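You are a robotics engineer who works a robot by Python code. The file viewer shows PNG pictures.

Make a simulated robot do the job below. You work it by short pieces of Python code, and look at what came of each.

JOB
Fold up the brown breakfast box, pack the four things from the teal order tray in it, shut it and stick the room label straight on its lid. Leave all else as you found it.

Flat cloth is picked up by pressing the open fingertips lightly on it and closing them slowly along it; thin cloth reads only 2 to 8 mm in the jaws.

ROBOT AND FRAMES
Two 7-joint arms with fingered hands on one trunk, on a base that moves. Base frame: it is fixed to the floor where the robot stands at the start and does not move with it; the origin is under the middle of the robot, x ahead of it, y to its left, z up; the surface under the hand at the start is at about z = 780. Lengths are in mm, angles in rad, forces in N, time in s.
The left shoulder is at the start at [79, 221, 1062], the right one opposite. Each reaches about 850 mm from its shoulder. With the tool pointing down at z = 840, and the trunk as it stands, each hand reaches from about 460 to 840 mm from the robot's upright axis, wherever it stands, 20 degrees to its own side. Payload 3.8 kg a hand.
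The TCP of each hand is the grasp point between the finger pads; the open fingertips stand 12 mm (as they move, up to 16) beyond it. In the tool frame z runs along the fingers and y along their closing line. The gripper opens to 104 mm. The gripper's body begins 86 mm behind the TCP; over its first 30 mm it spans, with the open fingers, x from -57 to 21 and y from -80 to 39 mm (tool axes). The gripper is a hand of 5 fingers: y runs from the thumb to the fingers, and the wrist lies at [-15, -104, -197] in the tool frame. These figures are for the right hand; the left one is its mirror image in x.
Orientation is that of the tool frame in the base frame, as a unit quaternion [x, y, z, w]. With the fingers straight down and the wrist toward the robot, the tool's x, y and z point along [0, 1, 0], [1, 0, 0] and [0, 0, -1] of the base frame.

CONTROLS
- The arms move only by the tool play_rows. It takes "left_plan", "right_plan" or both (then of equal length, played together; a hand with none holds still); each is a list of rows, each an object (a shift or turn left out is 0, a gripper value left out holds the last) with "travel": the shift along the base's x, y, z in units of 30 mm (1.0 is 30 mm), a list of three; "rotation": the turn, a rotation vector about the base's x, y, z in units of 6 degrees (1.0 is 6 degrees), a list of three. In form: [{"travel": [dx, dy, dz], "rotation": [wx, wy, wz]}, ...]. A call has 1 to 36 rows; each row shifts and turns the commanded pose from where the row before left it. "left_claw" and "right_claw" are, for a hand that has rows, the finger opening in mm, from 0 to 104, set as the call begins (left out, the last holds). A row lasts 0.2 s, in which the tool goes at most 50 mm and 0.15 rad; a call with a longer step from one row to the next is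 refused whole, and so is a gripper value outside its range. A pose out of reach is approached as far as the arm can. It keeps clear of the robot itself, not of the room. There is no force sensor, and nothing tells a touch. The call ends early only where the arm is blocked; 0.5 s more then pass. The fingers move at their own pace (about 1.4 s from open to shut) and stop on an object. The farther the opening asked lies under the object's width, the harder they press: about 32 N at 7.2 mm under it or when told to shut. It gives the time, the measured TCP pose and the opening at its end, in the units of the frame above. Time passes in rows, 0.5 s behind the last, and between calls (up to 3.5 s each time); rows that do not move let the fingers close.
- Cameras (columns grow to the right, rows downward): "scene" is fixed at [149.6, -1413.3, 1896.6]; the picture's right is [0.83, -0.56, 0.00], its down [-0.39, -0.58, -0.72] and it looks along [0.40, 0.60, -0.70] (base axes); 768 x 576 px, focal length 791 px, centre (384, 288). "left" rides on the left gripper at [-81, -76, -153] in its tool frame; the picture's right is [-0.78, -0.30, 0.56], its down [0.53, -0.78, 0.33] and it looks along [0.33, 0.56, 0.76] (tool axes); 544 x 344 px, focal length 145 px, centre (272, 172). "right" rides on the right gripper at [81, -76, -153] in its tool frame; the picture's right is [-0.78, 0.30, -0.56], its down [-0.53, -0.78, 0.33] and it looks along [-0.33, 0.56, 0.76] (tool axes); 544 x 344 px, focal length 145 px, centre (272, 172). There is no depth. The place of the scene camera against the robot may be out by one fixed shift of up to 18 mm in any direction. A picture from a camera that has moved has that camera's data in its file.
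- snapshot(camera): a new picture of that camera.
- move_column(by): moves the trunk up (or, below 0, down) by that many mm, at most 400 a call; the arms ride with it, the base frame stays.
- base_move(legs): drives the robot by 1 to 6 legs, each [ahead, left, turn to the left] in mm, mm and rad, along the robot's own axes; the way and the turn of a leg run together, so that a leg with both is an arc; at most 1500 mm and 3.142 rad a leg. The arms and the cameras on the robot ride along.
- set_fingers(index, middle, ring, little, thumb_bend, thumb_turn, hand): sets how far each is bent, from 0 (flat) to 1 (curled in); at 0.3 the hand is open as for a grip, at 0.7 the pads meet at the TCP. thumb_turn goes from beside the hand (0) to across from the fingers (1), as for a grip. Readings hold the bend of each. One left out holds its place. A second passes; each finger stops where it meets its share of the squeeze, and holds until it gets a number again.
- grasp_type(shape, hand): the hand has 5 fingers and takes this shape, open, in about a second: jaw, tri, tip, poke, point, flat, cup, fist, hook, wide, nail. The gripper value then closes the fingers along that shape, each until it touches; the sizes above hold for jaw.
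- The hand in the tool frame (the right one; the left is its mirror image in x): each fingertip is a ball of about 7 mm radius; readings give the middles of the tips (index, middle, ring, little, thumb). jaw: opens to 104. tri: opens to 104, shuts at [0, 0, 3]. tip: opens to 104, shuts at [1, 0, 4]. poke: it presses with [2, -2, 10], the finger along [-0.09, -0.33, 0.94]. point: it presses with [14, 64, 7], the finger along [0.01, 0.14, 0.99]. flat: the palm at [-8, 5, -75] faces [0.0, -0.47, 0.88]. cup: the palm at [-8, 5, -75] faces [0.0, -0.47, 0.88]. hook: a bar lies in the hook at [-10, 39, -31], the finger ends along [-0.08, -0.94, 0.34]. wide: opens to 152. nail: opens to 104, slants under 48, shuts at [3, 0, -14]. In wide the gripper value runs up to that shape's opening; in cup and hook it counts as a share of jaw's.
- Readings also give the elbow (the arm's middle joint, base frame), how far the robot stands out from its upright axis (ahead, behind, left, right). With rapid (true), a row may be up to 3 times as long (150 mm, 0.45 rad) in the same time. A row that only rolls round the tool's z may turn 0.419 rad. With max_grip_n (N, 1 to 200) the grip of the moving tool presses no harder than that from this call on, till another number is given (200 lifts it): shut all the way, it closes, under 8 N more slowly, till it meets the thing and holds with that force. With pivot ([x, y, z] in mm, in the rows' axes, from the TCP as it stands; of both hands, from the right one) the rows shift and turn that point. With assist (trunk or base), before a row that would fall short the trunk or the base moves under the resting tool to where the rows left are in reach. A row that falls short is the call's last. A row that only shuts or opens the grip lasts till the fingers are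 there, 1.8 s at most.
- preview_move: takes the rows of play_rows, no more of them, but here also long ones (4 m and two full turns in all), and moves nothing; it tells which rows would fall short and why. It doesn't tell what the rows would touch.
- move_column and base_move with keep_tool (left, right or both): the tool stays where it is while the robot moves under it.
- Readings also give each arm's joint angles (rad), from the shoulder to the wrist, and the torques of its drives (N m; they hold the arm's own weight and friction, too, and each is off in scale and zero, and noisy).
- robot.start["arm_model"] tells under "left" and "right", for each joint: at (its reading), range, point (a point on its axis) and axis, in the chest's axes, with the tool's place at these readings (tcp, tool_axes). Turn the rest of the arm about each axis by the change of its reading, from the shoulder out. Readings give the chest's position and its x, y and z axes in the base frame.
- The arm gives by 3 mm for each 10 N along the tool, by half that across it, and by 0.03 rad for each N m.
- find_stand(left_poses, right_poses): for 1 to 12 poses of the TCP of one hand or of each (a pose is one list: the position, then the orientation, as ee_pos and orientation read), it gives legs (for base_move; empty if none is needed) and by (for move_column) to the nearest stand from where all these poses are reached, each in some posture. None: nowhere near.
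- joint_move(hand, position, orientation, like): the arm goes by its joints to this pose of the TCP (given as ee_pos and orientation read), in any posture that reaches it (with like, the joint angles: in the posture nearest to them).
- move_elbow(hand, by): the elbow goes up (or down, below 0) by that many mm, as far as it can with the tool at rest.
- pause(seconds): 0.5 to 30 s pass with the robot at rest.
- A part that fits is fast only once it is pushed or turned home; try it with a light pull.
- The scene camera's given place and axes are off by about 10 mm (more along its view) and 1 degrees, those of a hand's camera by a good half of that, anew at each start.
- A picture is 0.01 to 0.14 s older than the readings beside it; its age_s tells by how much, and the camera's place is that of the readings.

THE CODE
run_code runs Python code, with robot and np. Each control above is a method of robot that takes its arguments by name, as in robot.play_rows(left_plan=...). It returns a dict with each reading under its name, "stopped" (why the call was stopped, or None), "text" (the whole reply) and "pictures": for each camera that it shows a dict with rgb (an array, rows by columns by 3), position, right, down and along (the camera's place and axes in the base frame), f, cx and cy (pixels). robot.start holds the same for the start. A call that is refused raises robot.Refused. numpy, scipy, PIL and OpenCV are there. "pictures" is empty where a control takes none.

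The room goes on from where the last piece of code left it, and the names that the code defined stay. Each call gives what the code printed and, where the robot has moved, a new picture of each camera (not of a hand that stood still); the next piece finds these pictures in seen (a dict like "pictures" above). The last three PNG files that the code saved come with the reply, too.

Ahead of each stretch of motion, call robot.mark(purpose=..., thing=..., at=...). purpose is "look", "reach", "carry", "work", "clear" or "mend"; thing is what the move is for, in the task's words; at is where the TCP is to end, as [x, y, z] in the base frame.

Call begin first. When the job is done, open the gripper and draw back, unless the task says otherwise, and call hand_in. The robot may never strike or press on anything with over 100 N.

Request:
begin()

```text
The code runs in /workdir/runs/start0.
time_s: 0.0
left_ee_pos: [556.1, 54.2, 1035.1]
left_orientation: [0.707, 0.707, 0.0, 0.0]
left_gripper_width: 103.6
left_shape: jaw
left_bend: [0.3, 0.3, 0.3, 0.3, 0.3, 0.97]
left_fingertips: [[-6.2, 57.5, 2.3], [10.2, 58.6, 3.8], [27.7, 60.0, -0.3], [42.9, 57.4, -19.1], [-0.7, -58.4, 2.3]]
left_joint angles: [1.569, 0.332, -0.768, 1.784, 0.75, -2.011, 0.902]
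left_joint torques: [17.84, 1.43, 2.5, 1.72, -0.63, 0.44, -0.19]
left_elbow: [360.3, 297.4, 1014.2]
right_ee_pos: [408.8, -410.9, 1062.0]
right_orientation: [0.707, 0.708, 0.0, 0.0]
right_gripper_width: 103.5
right_shape: jaw
right_bend: [0.3, 0.3, 0.3, 0.3, 0.3, 0.97]
right_fingertips: [[5.6, 58.0, 3.3], [-10.6, 59.0, 4.0], [-28.7, 59.0, -0.4], [-42.6, 56.9, -19.6], [0.1, -58.4, 1.5]]
right_joint angles: [1.1, 2.122, -0.449, 2.094, 1.972, -1.15, 0.253]
right_joint torques: [3.87, 5.41, 6.64, -3.96, -0.18, 0.92, 0.13]
right_elbow: [-9.7, -477.8, 1178.2]
trunk travel left (down, up): [-150.0, 306.0]
robot x, y, heading: [-0.2, 2.0, -0.002]
stands out: [631.0, 316.0, 369.0, 549.0]
chest position: [40.3, -0.7, 1071.2]
chest axes: [[0.97, 0.0, -0.243], [0.0, 1.0, 0.0001], [0.243, -0.0001, 0.97]]
at 0 s; pictures: scene, right, left
```

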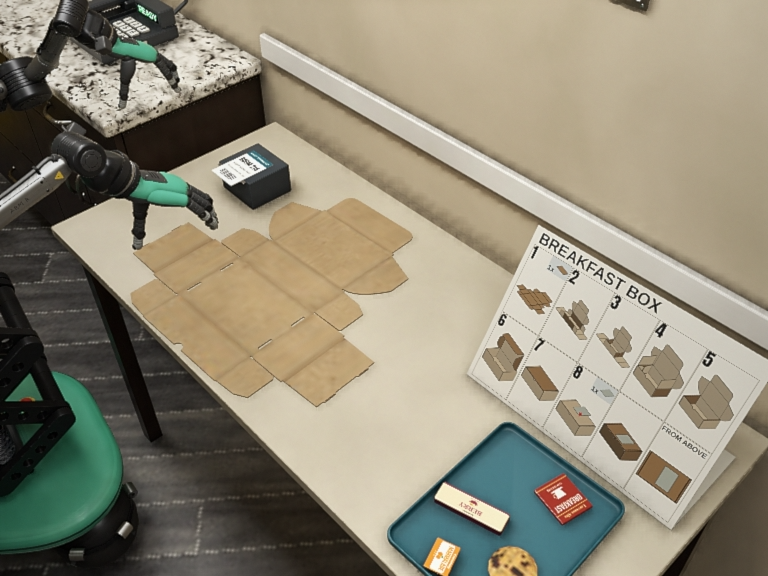

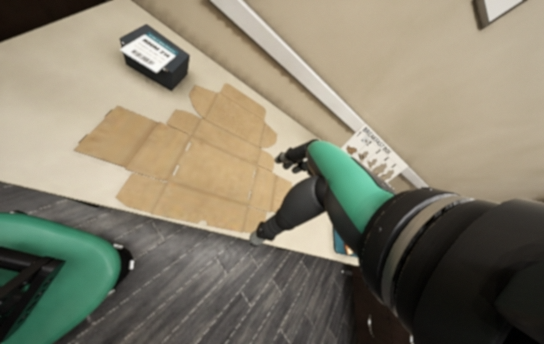

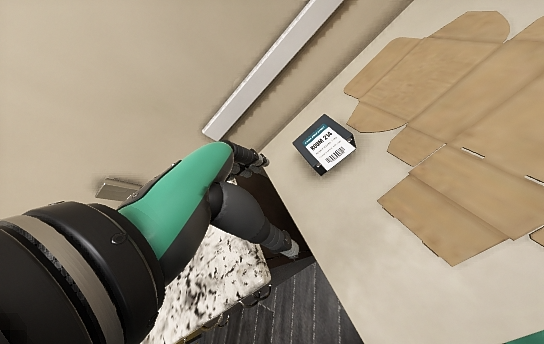

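```python
import numpy as np, cv2, json
from PIL import Image
print(robot.start.keys())
P=robot.start['pictures']
for k,v in P.items():
    print(k,{a:(b if a!='rgb' else b.shape) for a,b in v.items()})
print(robot.start['arm_model'])
im=P['scene']['rgb']
def crop(im,x0,y0,x1,y1,s,name):
    c=Image.fromarray(np.asarray(im).astype(np.uint8)).crop((x0,y0,x1,y1)).resize((int((x1-x0)*s),int((y1-y0)*s)),Image.LANCZOS); c.save(name)
crop(im,460,215,768,535,4,'a.png')
crop(im,115,130,430,420,4,'b.png')
crop(im,380,410,640,576,4,'c.png')
```

```text
dict_keys(['stopped', 'text', 'time_s', 'left_ee_pos', 'left_orientation', 'left_gripper_width', 'left_shape', 'left_bend', 'left_fingertips', 'left_joint angles', 'left_joint torques', 'left_elbow', 'right_ee_pos', 'right_orientation', 'right_gripper_width', 'right_shape', 'right_bend', 'right_fingertips', 'right_joint angles', 'right_joint torques', 'right_elbow', 'trunk travel left (down, up)', 'robot x, y, heading', 'stands out', 'chest position', 'chest axes', 'pictures', 'arm_model'])
scene {'position': array([  149.6, -1413.3,  1896.6]), 'right': array([ 0.8294, -0.5586,  0.    ]), 'down': array([-0.3889, -0.5775, -0.7178]), 'along': array([ 0.401 ,  0.5954, -0.6962]), 'f': 791.3, 'cx': 384.0, 'cy': 288.0, 'age_s': 0.105, 'rgb': (576, 768, 3)}
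right {'position': array([ 331.6, -331.2, 1214.3]), 'right': array([ 0.296 , -0.7767,  0.5561]), 'down': array([-0.778 , -0.5338, -0.3314]), 'along': array([ 0.5541, -0.3345, -0.7622]), 'f': 144.7, 'cx': 272.0, 'cy': 172.0, 'age_s': 0.112, 'rgb': (344, 544, 3)}
left {'position': array([ 480.6,  -26. , 1188.5]), 'right': array([-0.2968, -0.7762, -0.5563]), 'down': array([-0.7768,  0.535 , -0.3321]), 'along': array([ 0.5554,  0.3336, -0.7617]), 'f': 144.7, 'cx': 272.0, 'cy': 172.0, 'age_s': 0.13, 'rgb': (344, 544, 3)}
{'left': {'at': [1.56905, 0.33144, -0.7676, 1.78338, 0.75136, -2.0101, 0.90268], 'range': [[-1.15192, 2.96706], [-0.40143, 2.56563], [-2.56563, 2.56563], [0.03491, 2.51327], [-2.86234, 2.86234], [-2.00713, 2.00713], [-3.00197, 3.00197]], 'point': [[39.7, 152.2, 0.2], [39.7, 221.2, 0.2], [122.5, 249.7, 0.1], [322.5, 296.8, 21.1], [353.6, 227.5, 99.3], [358.6, 69.1, 256.2], [401.4, 69.1, 221.6]], 'axis': [[0.0, -1.0, 0.0001], [0.0014, 0.0001, 1.0], [-0.9456, -0.3253, 0.0014], [0.2331, -0.6805, -0.6947], [-0.0223, 0.7104, -0.7034], [-0.4933, -0.6198, -0.6103], [-0.7775, -0.0004, 0.6288]], 'slides': [False, False, False, False, False, False, False], 'tcp': [507.8, 54.1, 90.2], 'tool_axes': [[-0.0005, 1.0, 0.0], [0.9701, 0.0005, 0.2425], [0.2425, 0.0001, -0.9701]]}, 'right': {'at': [1.10026, 2.12319, -0.4489, 2.09474, 1.97292, -1.15087, 0.25342], 'range': [[-1.15192, 2.96706], [-0.40143, 2.56563], [-2.56563, 2.56563], [0.03491, 2.51327], [-2.86234, 2.86234], [-2.00713, 2.00713], [-3.00197, 3.00197]], 'point': [[39.7, -152.0, 0.2], [39.7, -221.0, 0.2], [-1.3, -295.6, 21.1], [-75.1, -476.3, 88.5], [15.4, -477.5, 149.3], [210.0, -426.5, 245.5], [252.8, -426.5, 210.9]], 'axis': [[0.0, -1.0, 0.0001], [-0.4532, -0.0001, -0.8914], [-0.4678, -0.8513, 0.2378], [-0.487, 0.4728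, 0.7344], [0.8727, 0.2287, 0.4314], [0.1575, -0.9681, 0.1948], [0.7778, 0.0001, -0.6285]], 'slides': [False, False, False, False, False, False, False], 'tcp': [359.3, -411.5, 79.5], 'tool_axes': [[0.0001, 1.0, 0.0002], [0.97, -0.0002, 0.2429], [0.2429, 0.0002, -0.97]]}}
at 0 s; pictures: a.png, b.png, c.png
```

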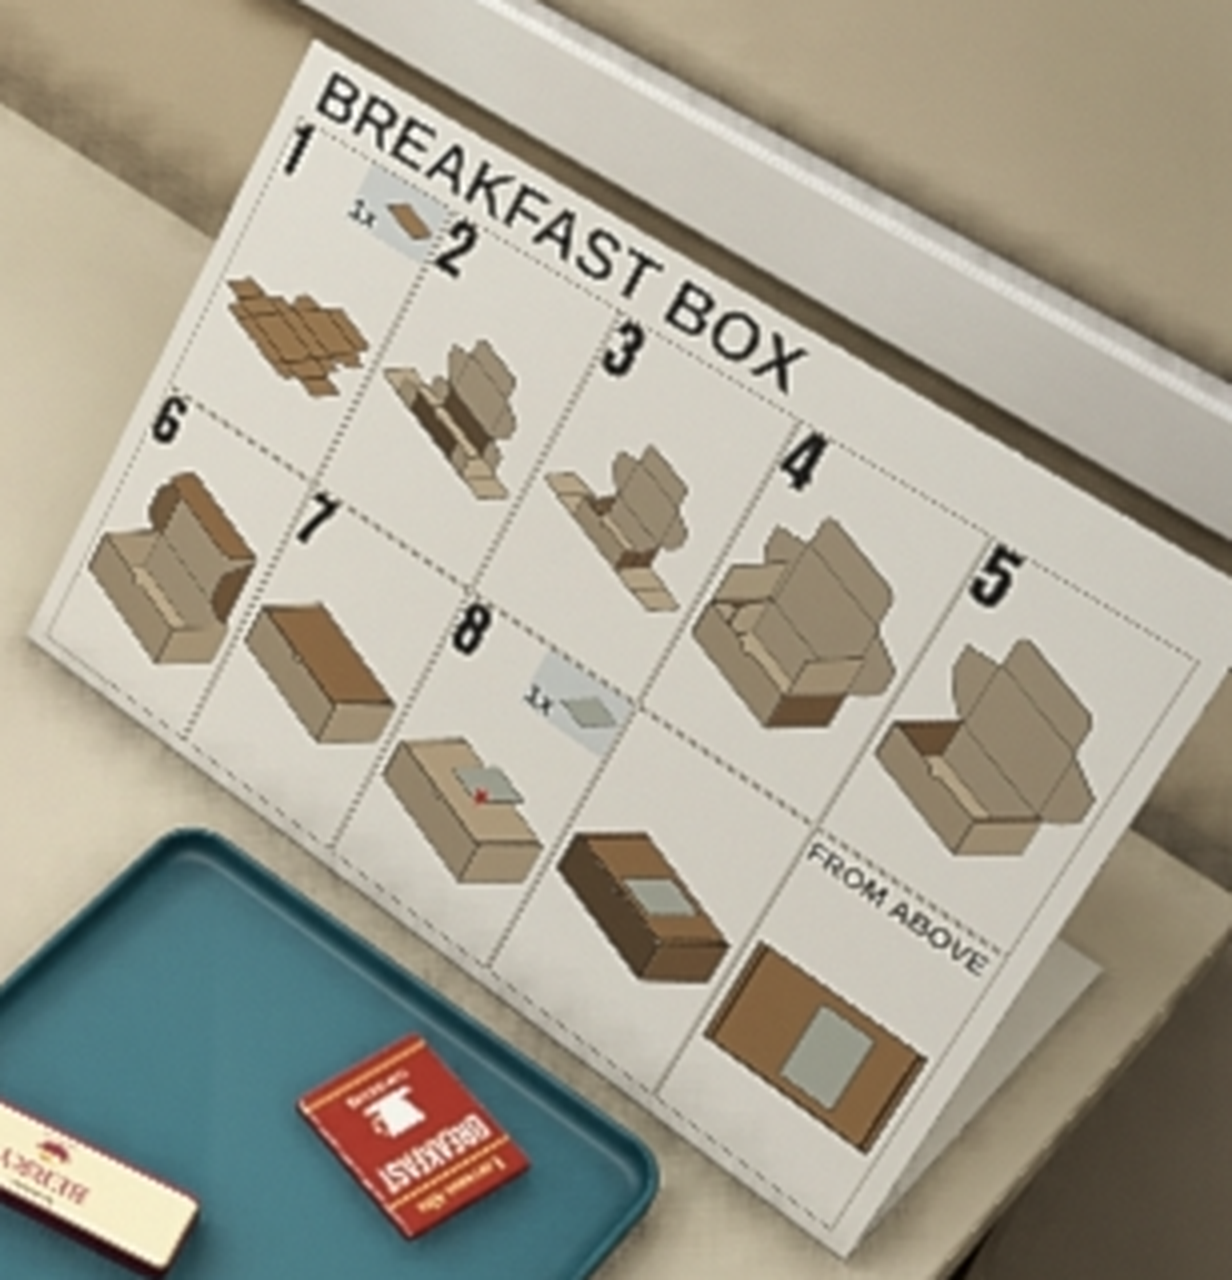

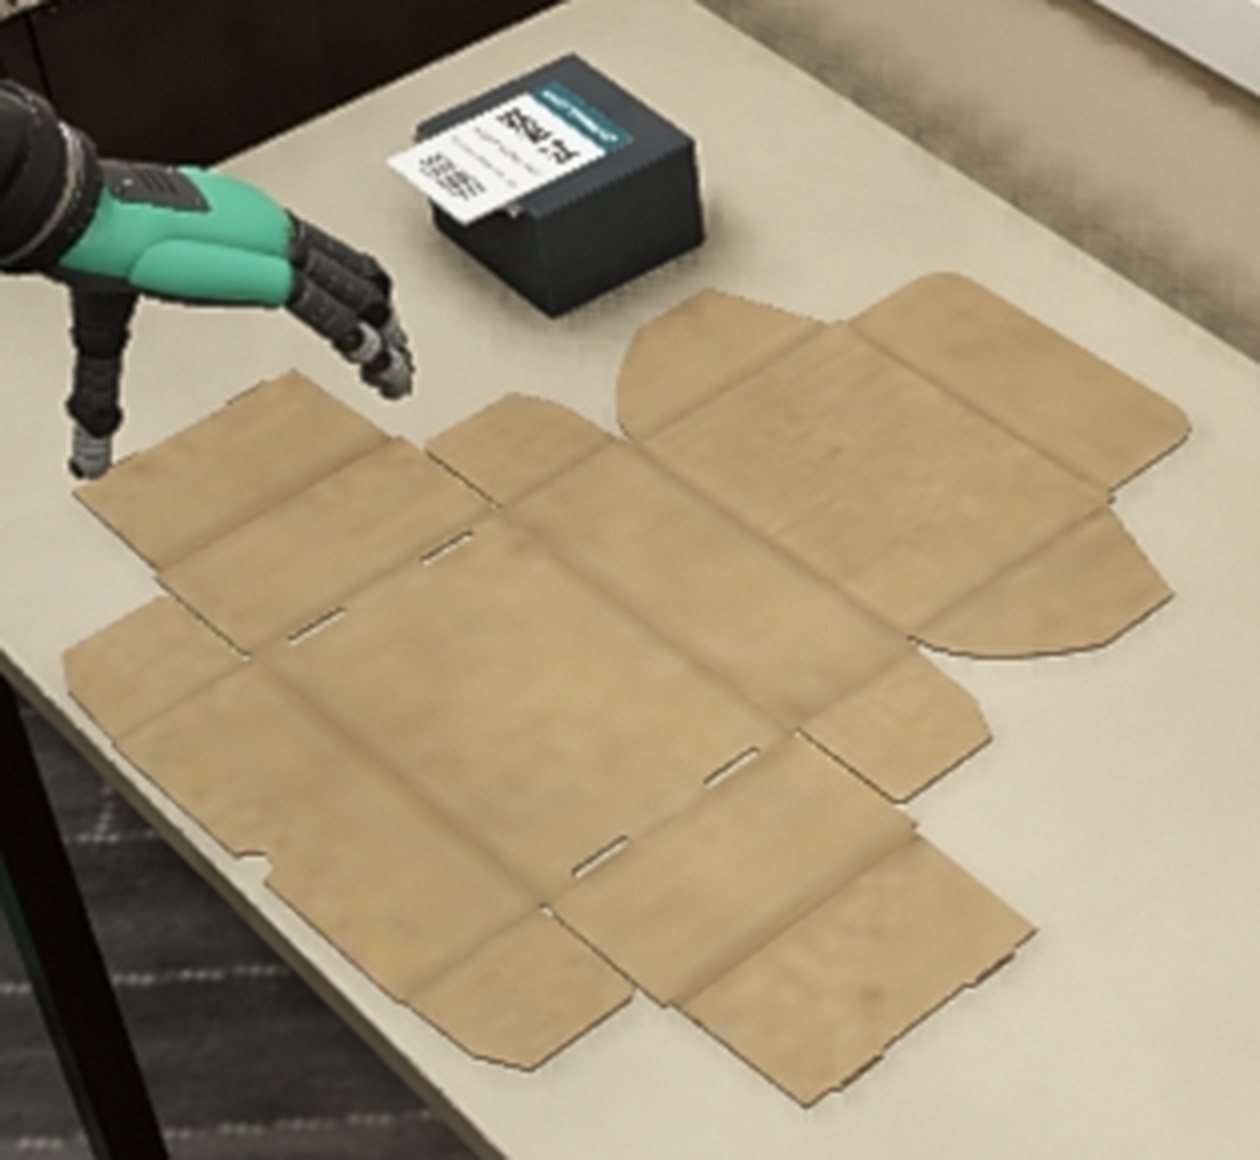

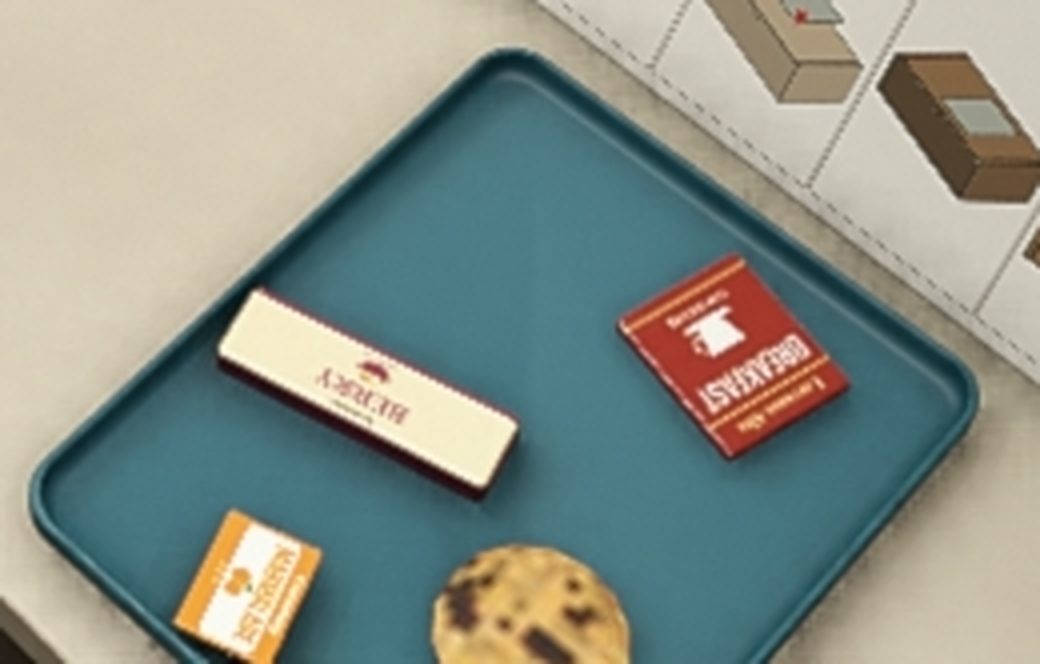

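```python
from PIL import ImageDraw
def proj(c,p):
    p=np.asarray(p,float); d=p-c['position']
    z=d@c['along']
    return np.stack([c['cx']+c['f']*(d@c['right'])/z, c['cy']+c['f']*(d@c['down'])/z],-1)
def ray(c,u,v):
    d=c['along']+c['right']*(u-c['cx'])/c['f']+c['down']*(v-c['cy'])/c['f']
    return d/np.linalg.norm(d)
def bp(c,u,v,z=780):
    d=ray(c,u,v); t=(z-c['position'][2])/d[2]; return c['position']+t*d
def ortho(c,x0,x1,y0,y1,z=780,s=2,name=None,grid=50):
    # picture up = +x, right = -y
    W=int((y1-y0)*s);H=int((x1-x0)*s)
    jj,ii=np.meshgrid(np.arange(W),np.arange(H))
    X=x1-ii/s;Y=y1-jj/s
    pts=np.stack([X,Y,np.full_like(X,z)],-1)
    uv=proj(c,pts).astype(np.float32)
    bad=((pts-c['position'])@c['along'])<=0
    uv[bad]=-10
    o=cv2.remap(np.asarray(c['rgb']).astype(np.uint8),uv[...,0]-0.5,uv[...,1]-0.5,cv2.INTER_CUBIC)
    I=Image.fromarray(o);d=ImageDraw.Draw(I,'RGBA')
    if grid:
        for x in range(int(np.ceil(x0/grid)*grid),int(x1)+1,grid):
            d.line([(0,(x1-x)*s),(W,(x1-x)*s)],fill=(0,0,255,60));d.text((2,(x1-x)*s),str(x),fill=(255,0,0,255))
        for y in range(int(np.ceil(y0/grid)*grid),int(y1)+1,grid):
            d.line([((y1-y)*s,0),((y1-y)*s,H)],fill=(0,0,255,60));d.text(((y1-y)*s+2,2),str(y),fill=(255,0,0,255))
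    if name:I.save(name)
    return I
ortho(P['scene'],300,1050,-1150,250,s=1,name='a.png')
ortho(P['scene'],330,950,-600,100,s=1.8,name='b.png')
ortho(P['left'],330,950,-600,100,s=1.8,name='c.png')
```

```text
at 0 s; pictures: a.png, b.png, c.png
```

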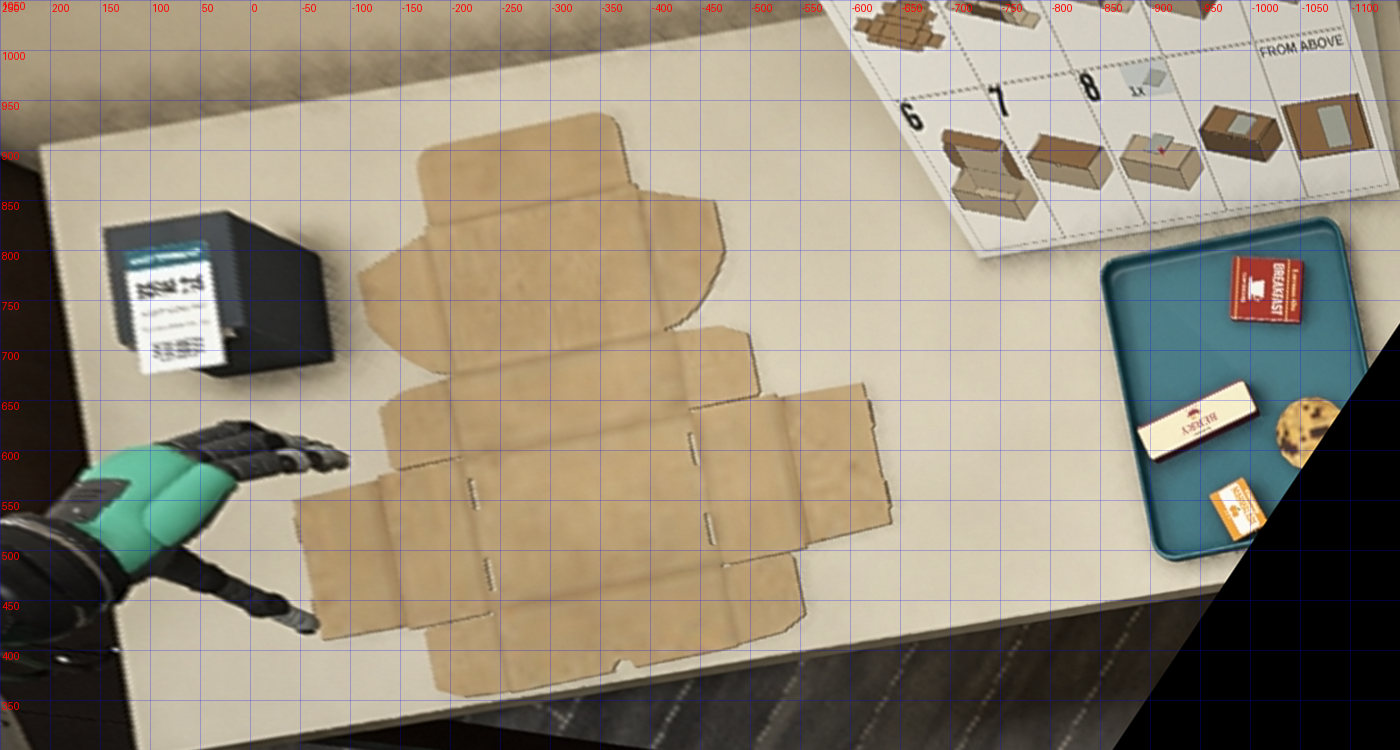

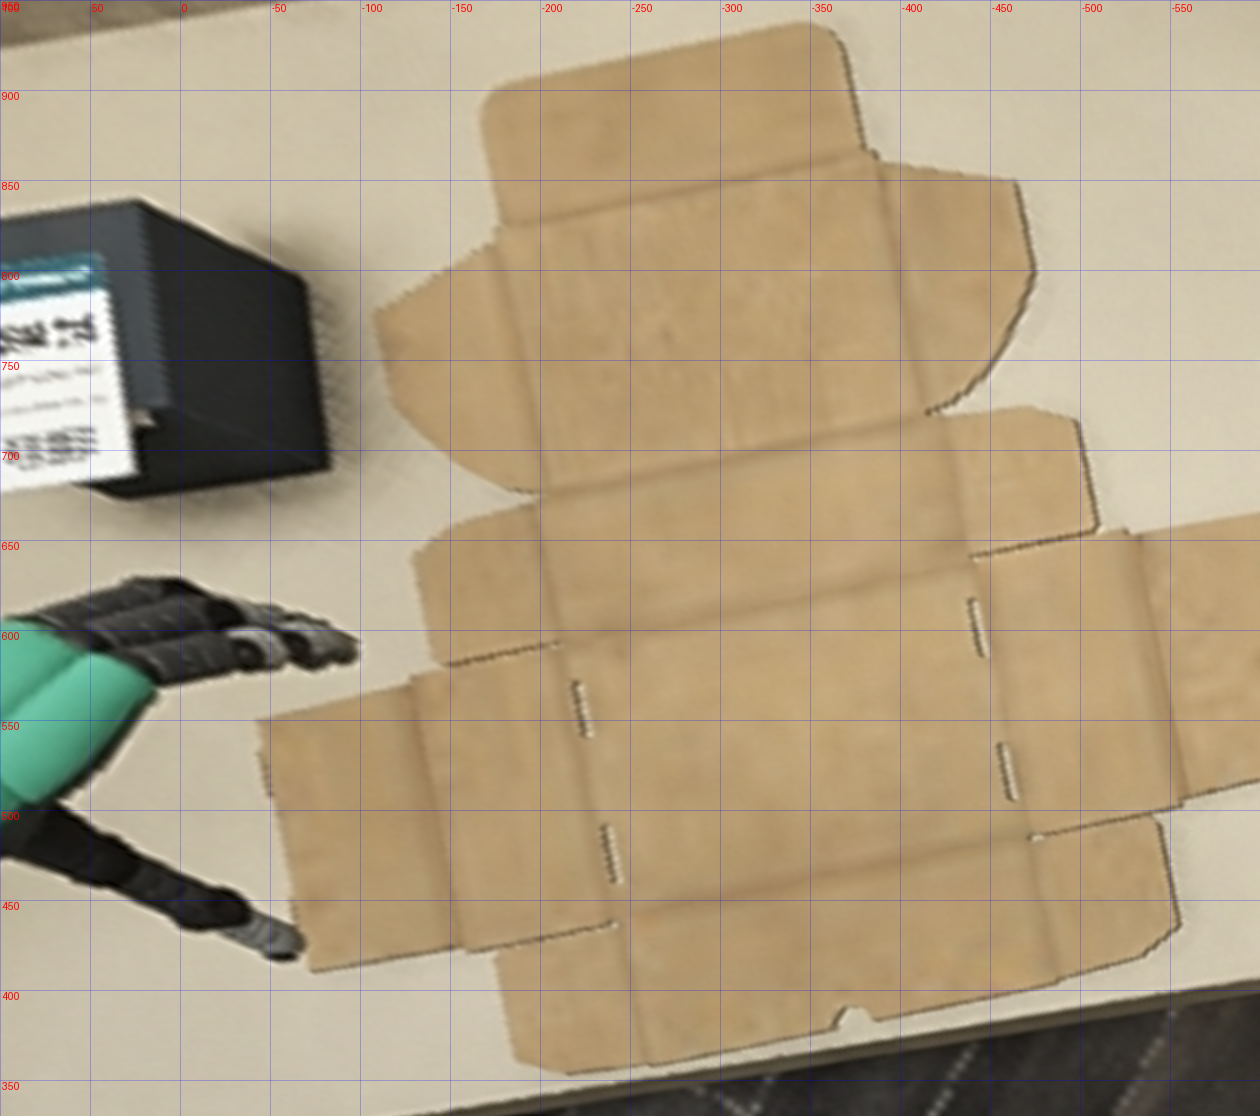

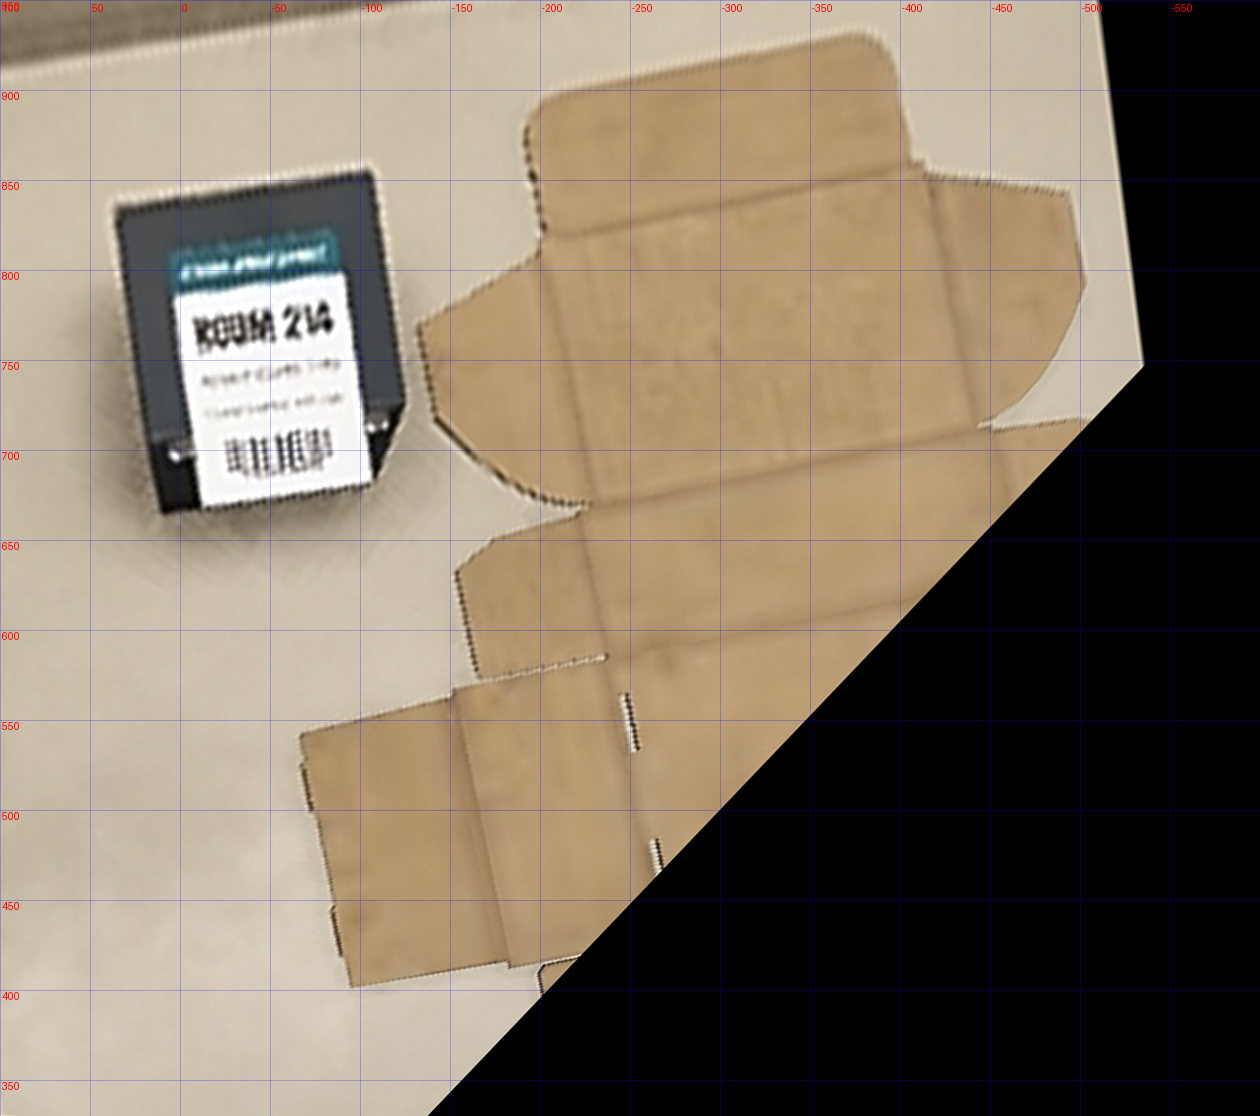

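```python
ortho(P['right'],330,950,-700,100,s=1.6,name='a.png')
# card
src=np.float32([[460+313/4,215+38/4],[460+1290/4,215+595/4],[460+847/4,215+1258/4],[460+27/4,215+635/4]])
W,H=1600,1130
M=cv2.getPerspectiveTransform(src-0.5,np.float32([[0,0],[W,0],[W,H],[0,H]]))
acc=[]
for i in range(6):
    r=robot.snapshot(camera='scene'); acc.append(r['pictures']['scene']['rgb'].astype(float))
print(r['text'])
av=np.mean(acc,0).astype(np.uint8)
o=cv2.warpPerspective(av,M,(W,H),flags=cv2.INTER_LANCZOS4)
Image.fromarray(o).save('b.png')
crop(av,115,170,430,420,5,'c.png')
```

```text
taken
at 0 s; pictures: a.png, b.png, c.png
```

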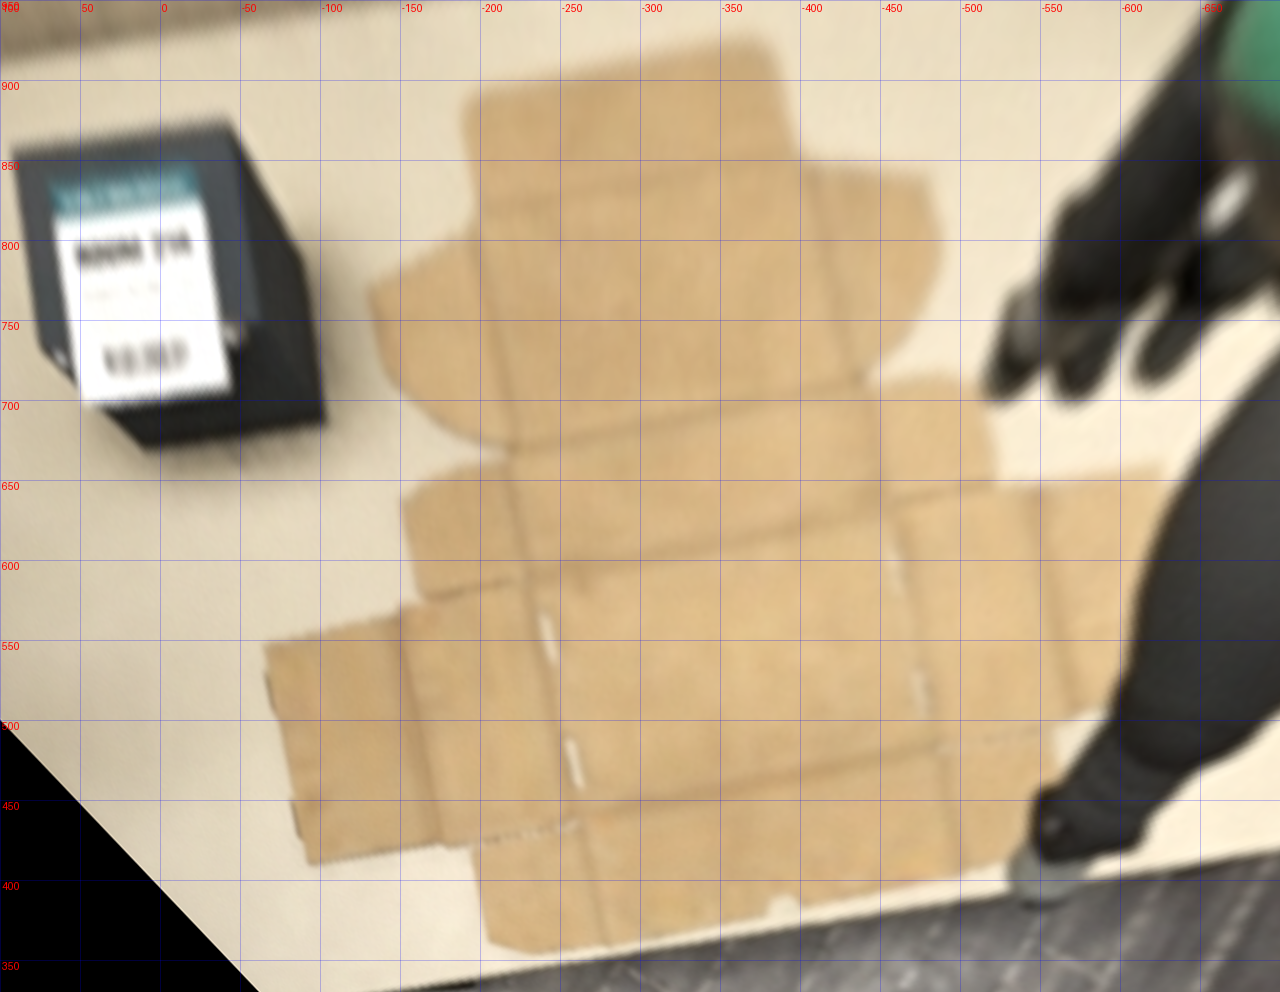

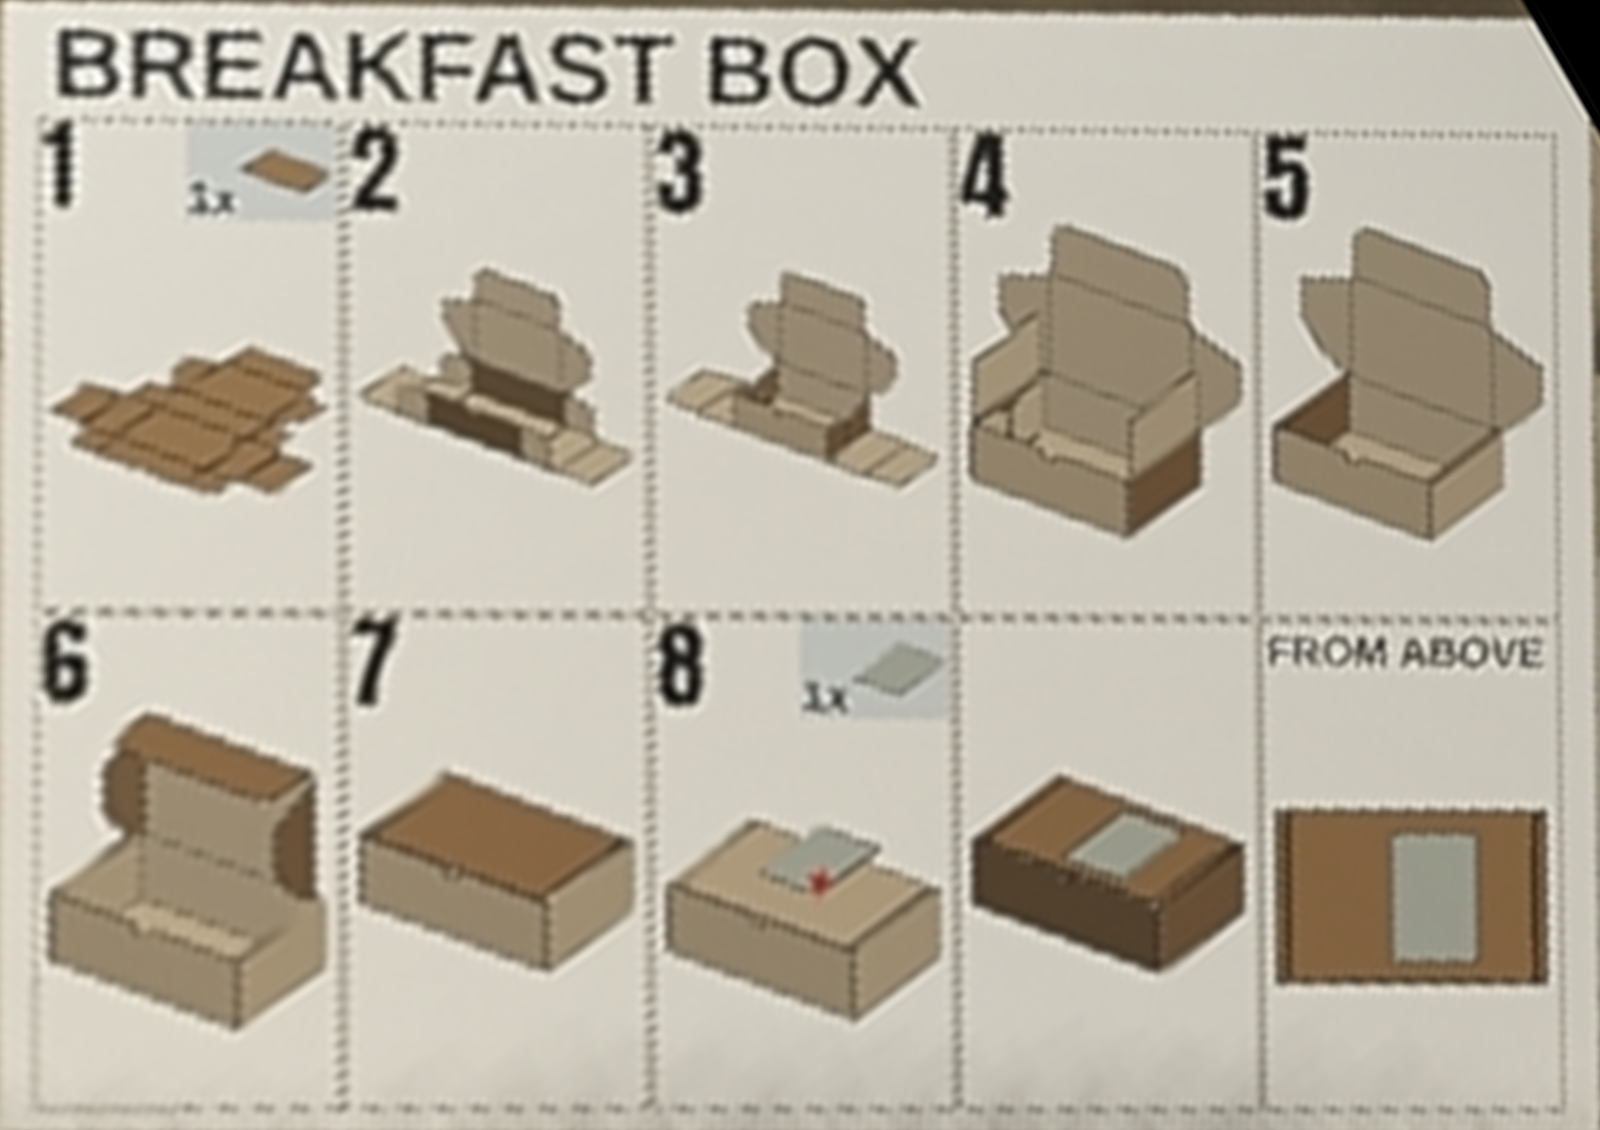

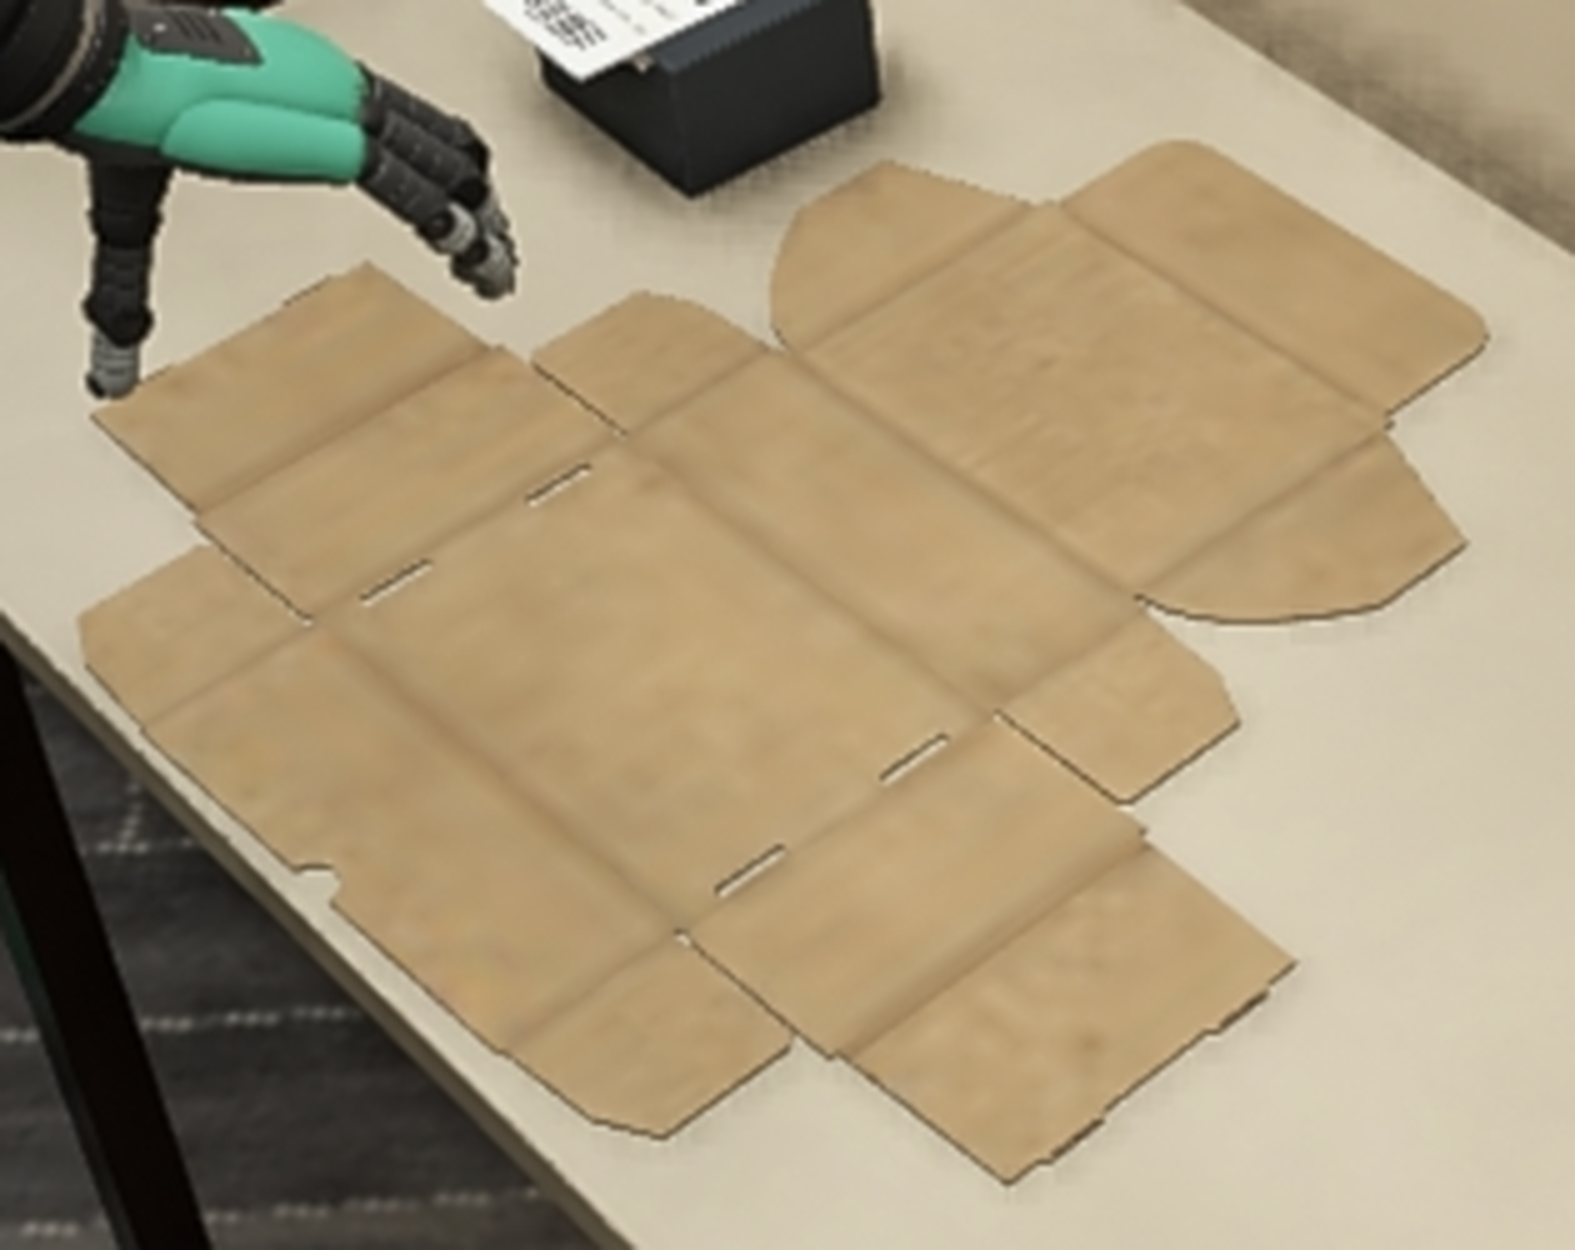

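```python
from scipy.spatial.transform import Rotation as Rot
S=robot.start
def tips_w(r,h):
    R=Rot.from_quat(r[h+'_orientation']).as_matrix()
    return np.array(r[h+'_ee_pos'])+np.array(r[h+'_fingertips'])@R.T
def show(c,x0,y0,x1,y1,s,name,pts=(),lines=(),ticks=10):
    I=Image.fromarray(np.asarray(c['rgb']).astype(np.uint8)).crop((x0,y0,x1,y1)).resize((int((x1-x0)*s),int((y1-y0)*s)),Image.BICUBIC)
    d=ImageDraw.Draw(I,'RGBA')
    for p in pts:
        u,v=proj(c,p);u=(u-x0)*s;v=(v-y0)*s
        d.ellipse([u-3,v-3,u+3,v+3],outline=(255,0,0,255))
    for L in lines:
        L=np.asarray(L,float)
        if (((L-c['position'])@c['along'])<=1).any(): continue
        q=(proj(c,L)-[x0,y0])*s
        d.line([tuple(a) for a in q],fill=(0,0,255,170),width=1)
    if ticks:
        for x in range(int(np.ceil(x0/ticks)*ticks),x1,ticks):
            d.line([((x-x0)*s,0),((x-x0)*s,8)],fill=(255,0,0,255));d.text(((x-x0)*s+2,8),str(x),fill=(255,0,0,255))
        for y in range(int(np.ceil(y0/ticks)*ticks),y1,ticks):
            d.line([(0,(y-y0)*s),(8,(y-y0)*s)],fill=(255,0,0,255));d.text((9,(y-y0)*s),str(y),fill=(255,0,0,255))
    I.save(name)
sc=dict(P['scene']);sc['rgb']=av
show(sc,0,0,260,270,5,'a.png',pts=list(tips_w(S,'left'))+list(tips_w(S,'right'))+[P['left']['position'],P['right']['position']],ticks=20)
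show(P['left'],150,100,350,300,6,'b.png',pts=tips_w(S,'left'))
show(P['right'],200,100,400,300,6,'c.png',pts=tips_w(S,'right'))
```

```text
at 0 s; pictures: a.png, b.png, c.png
```

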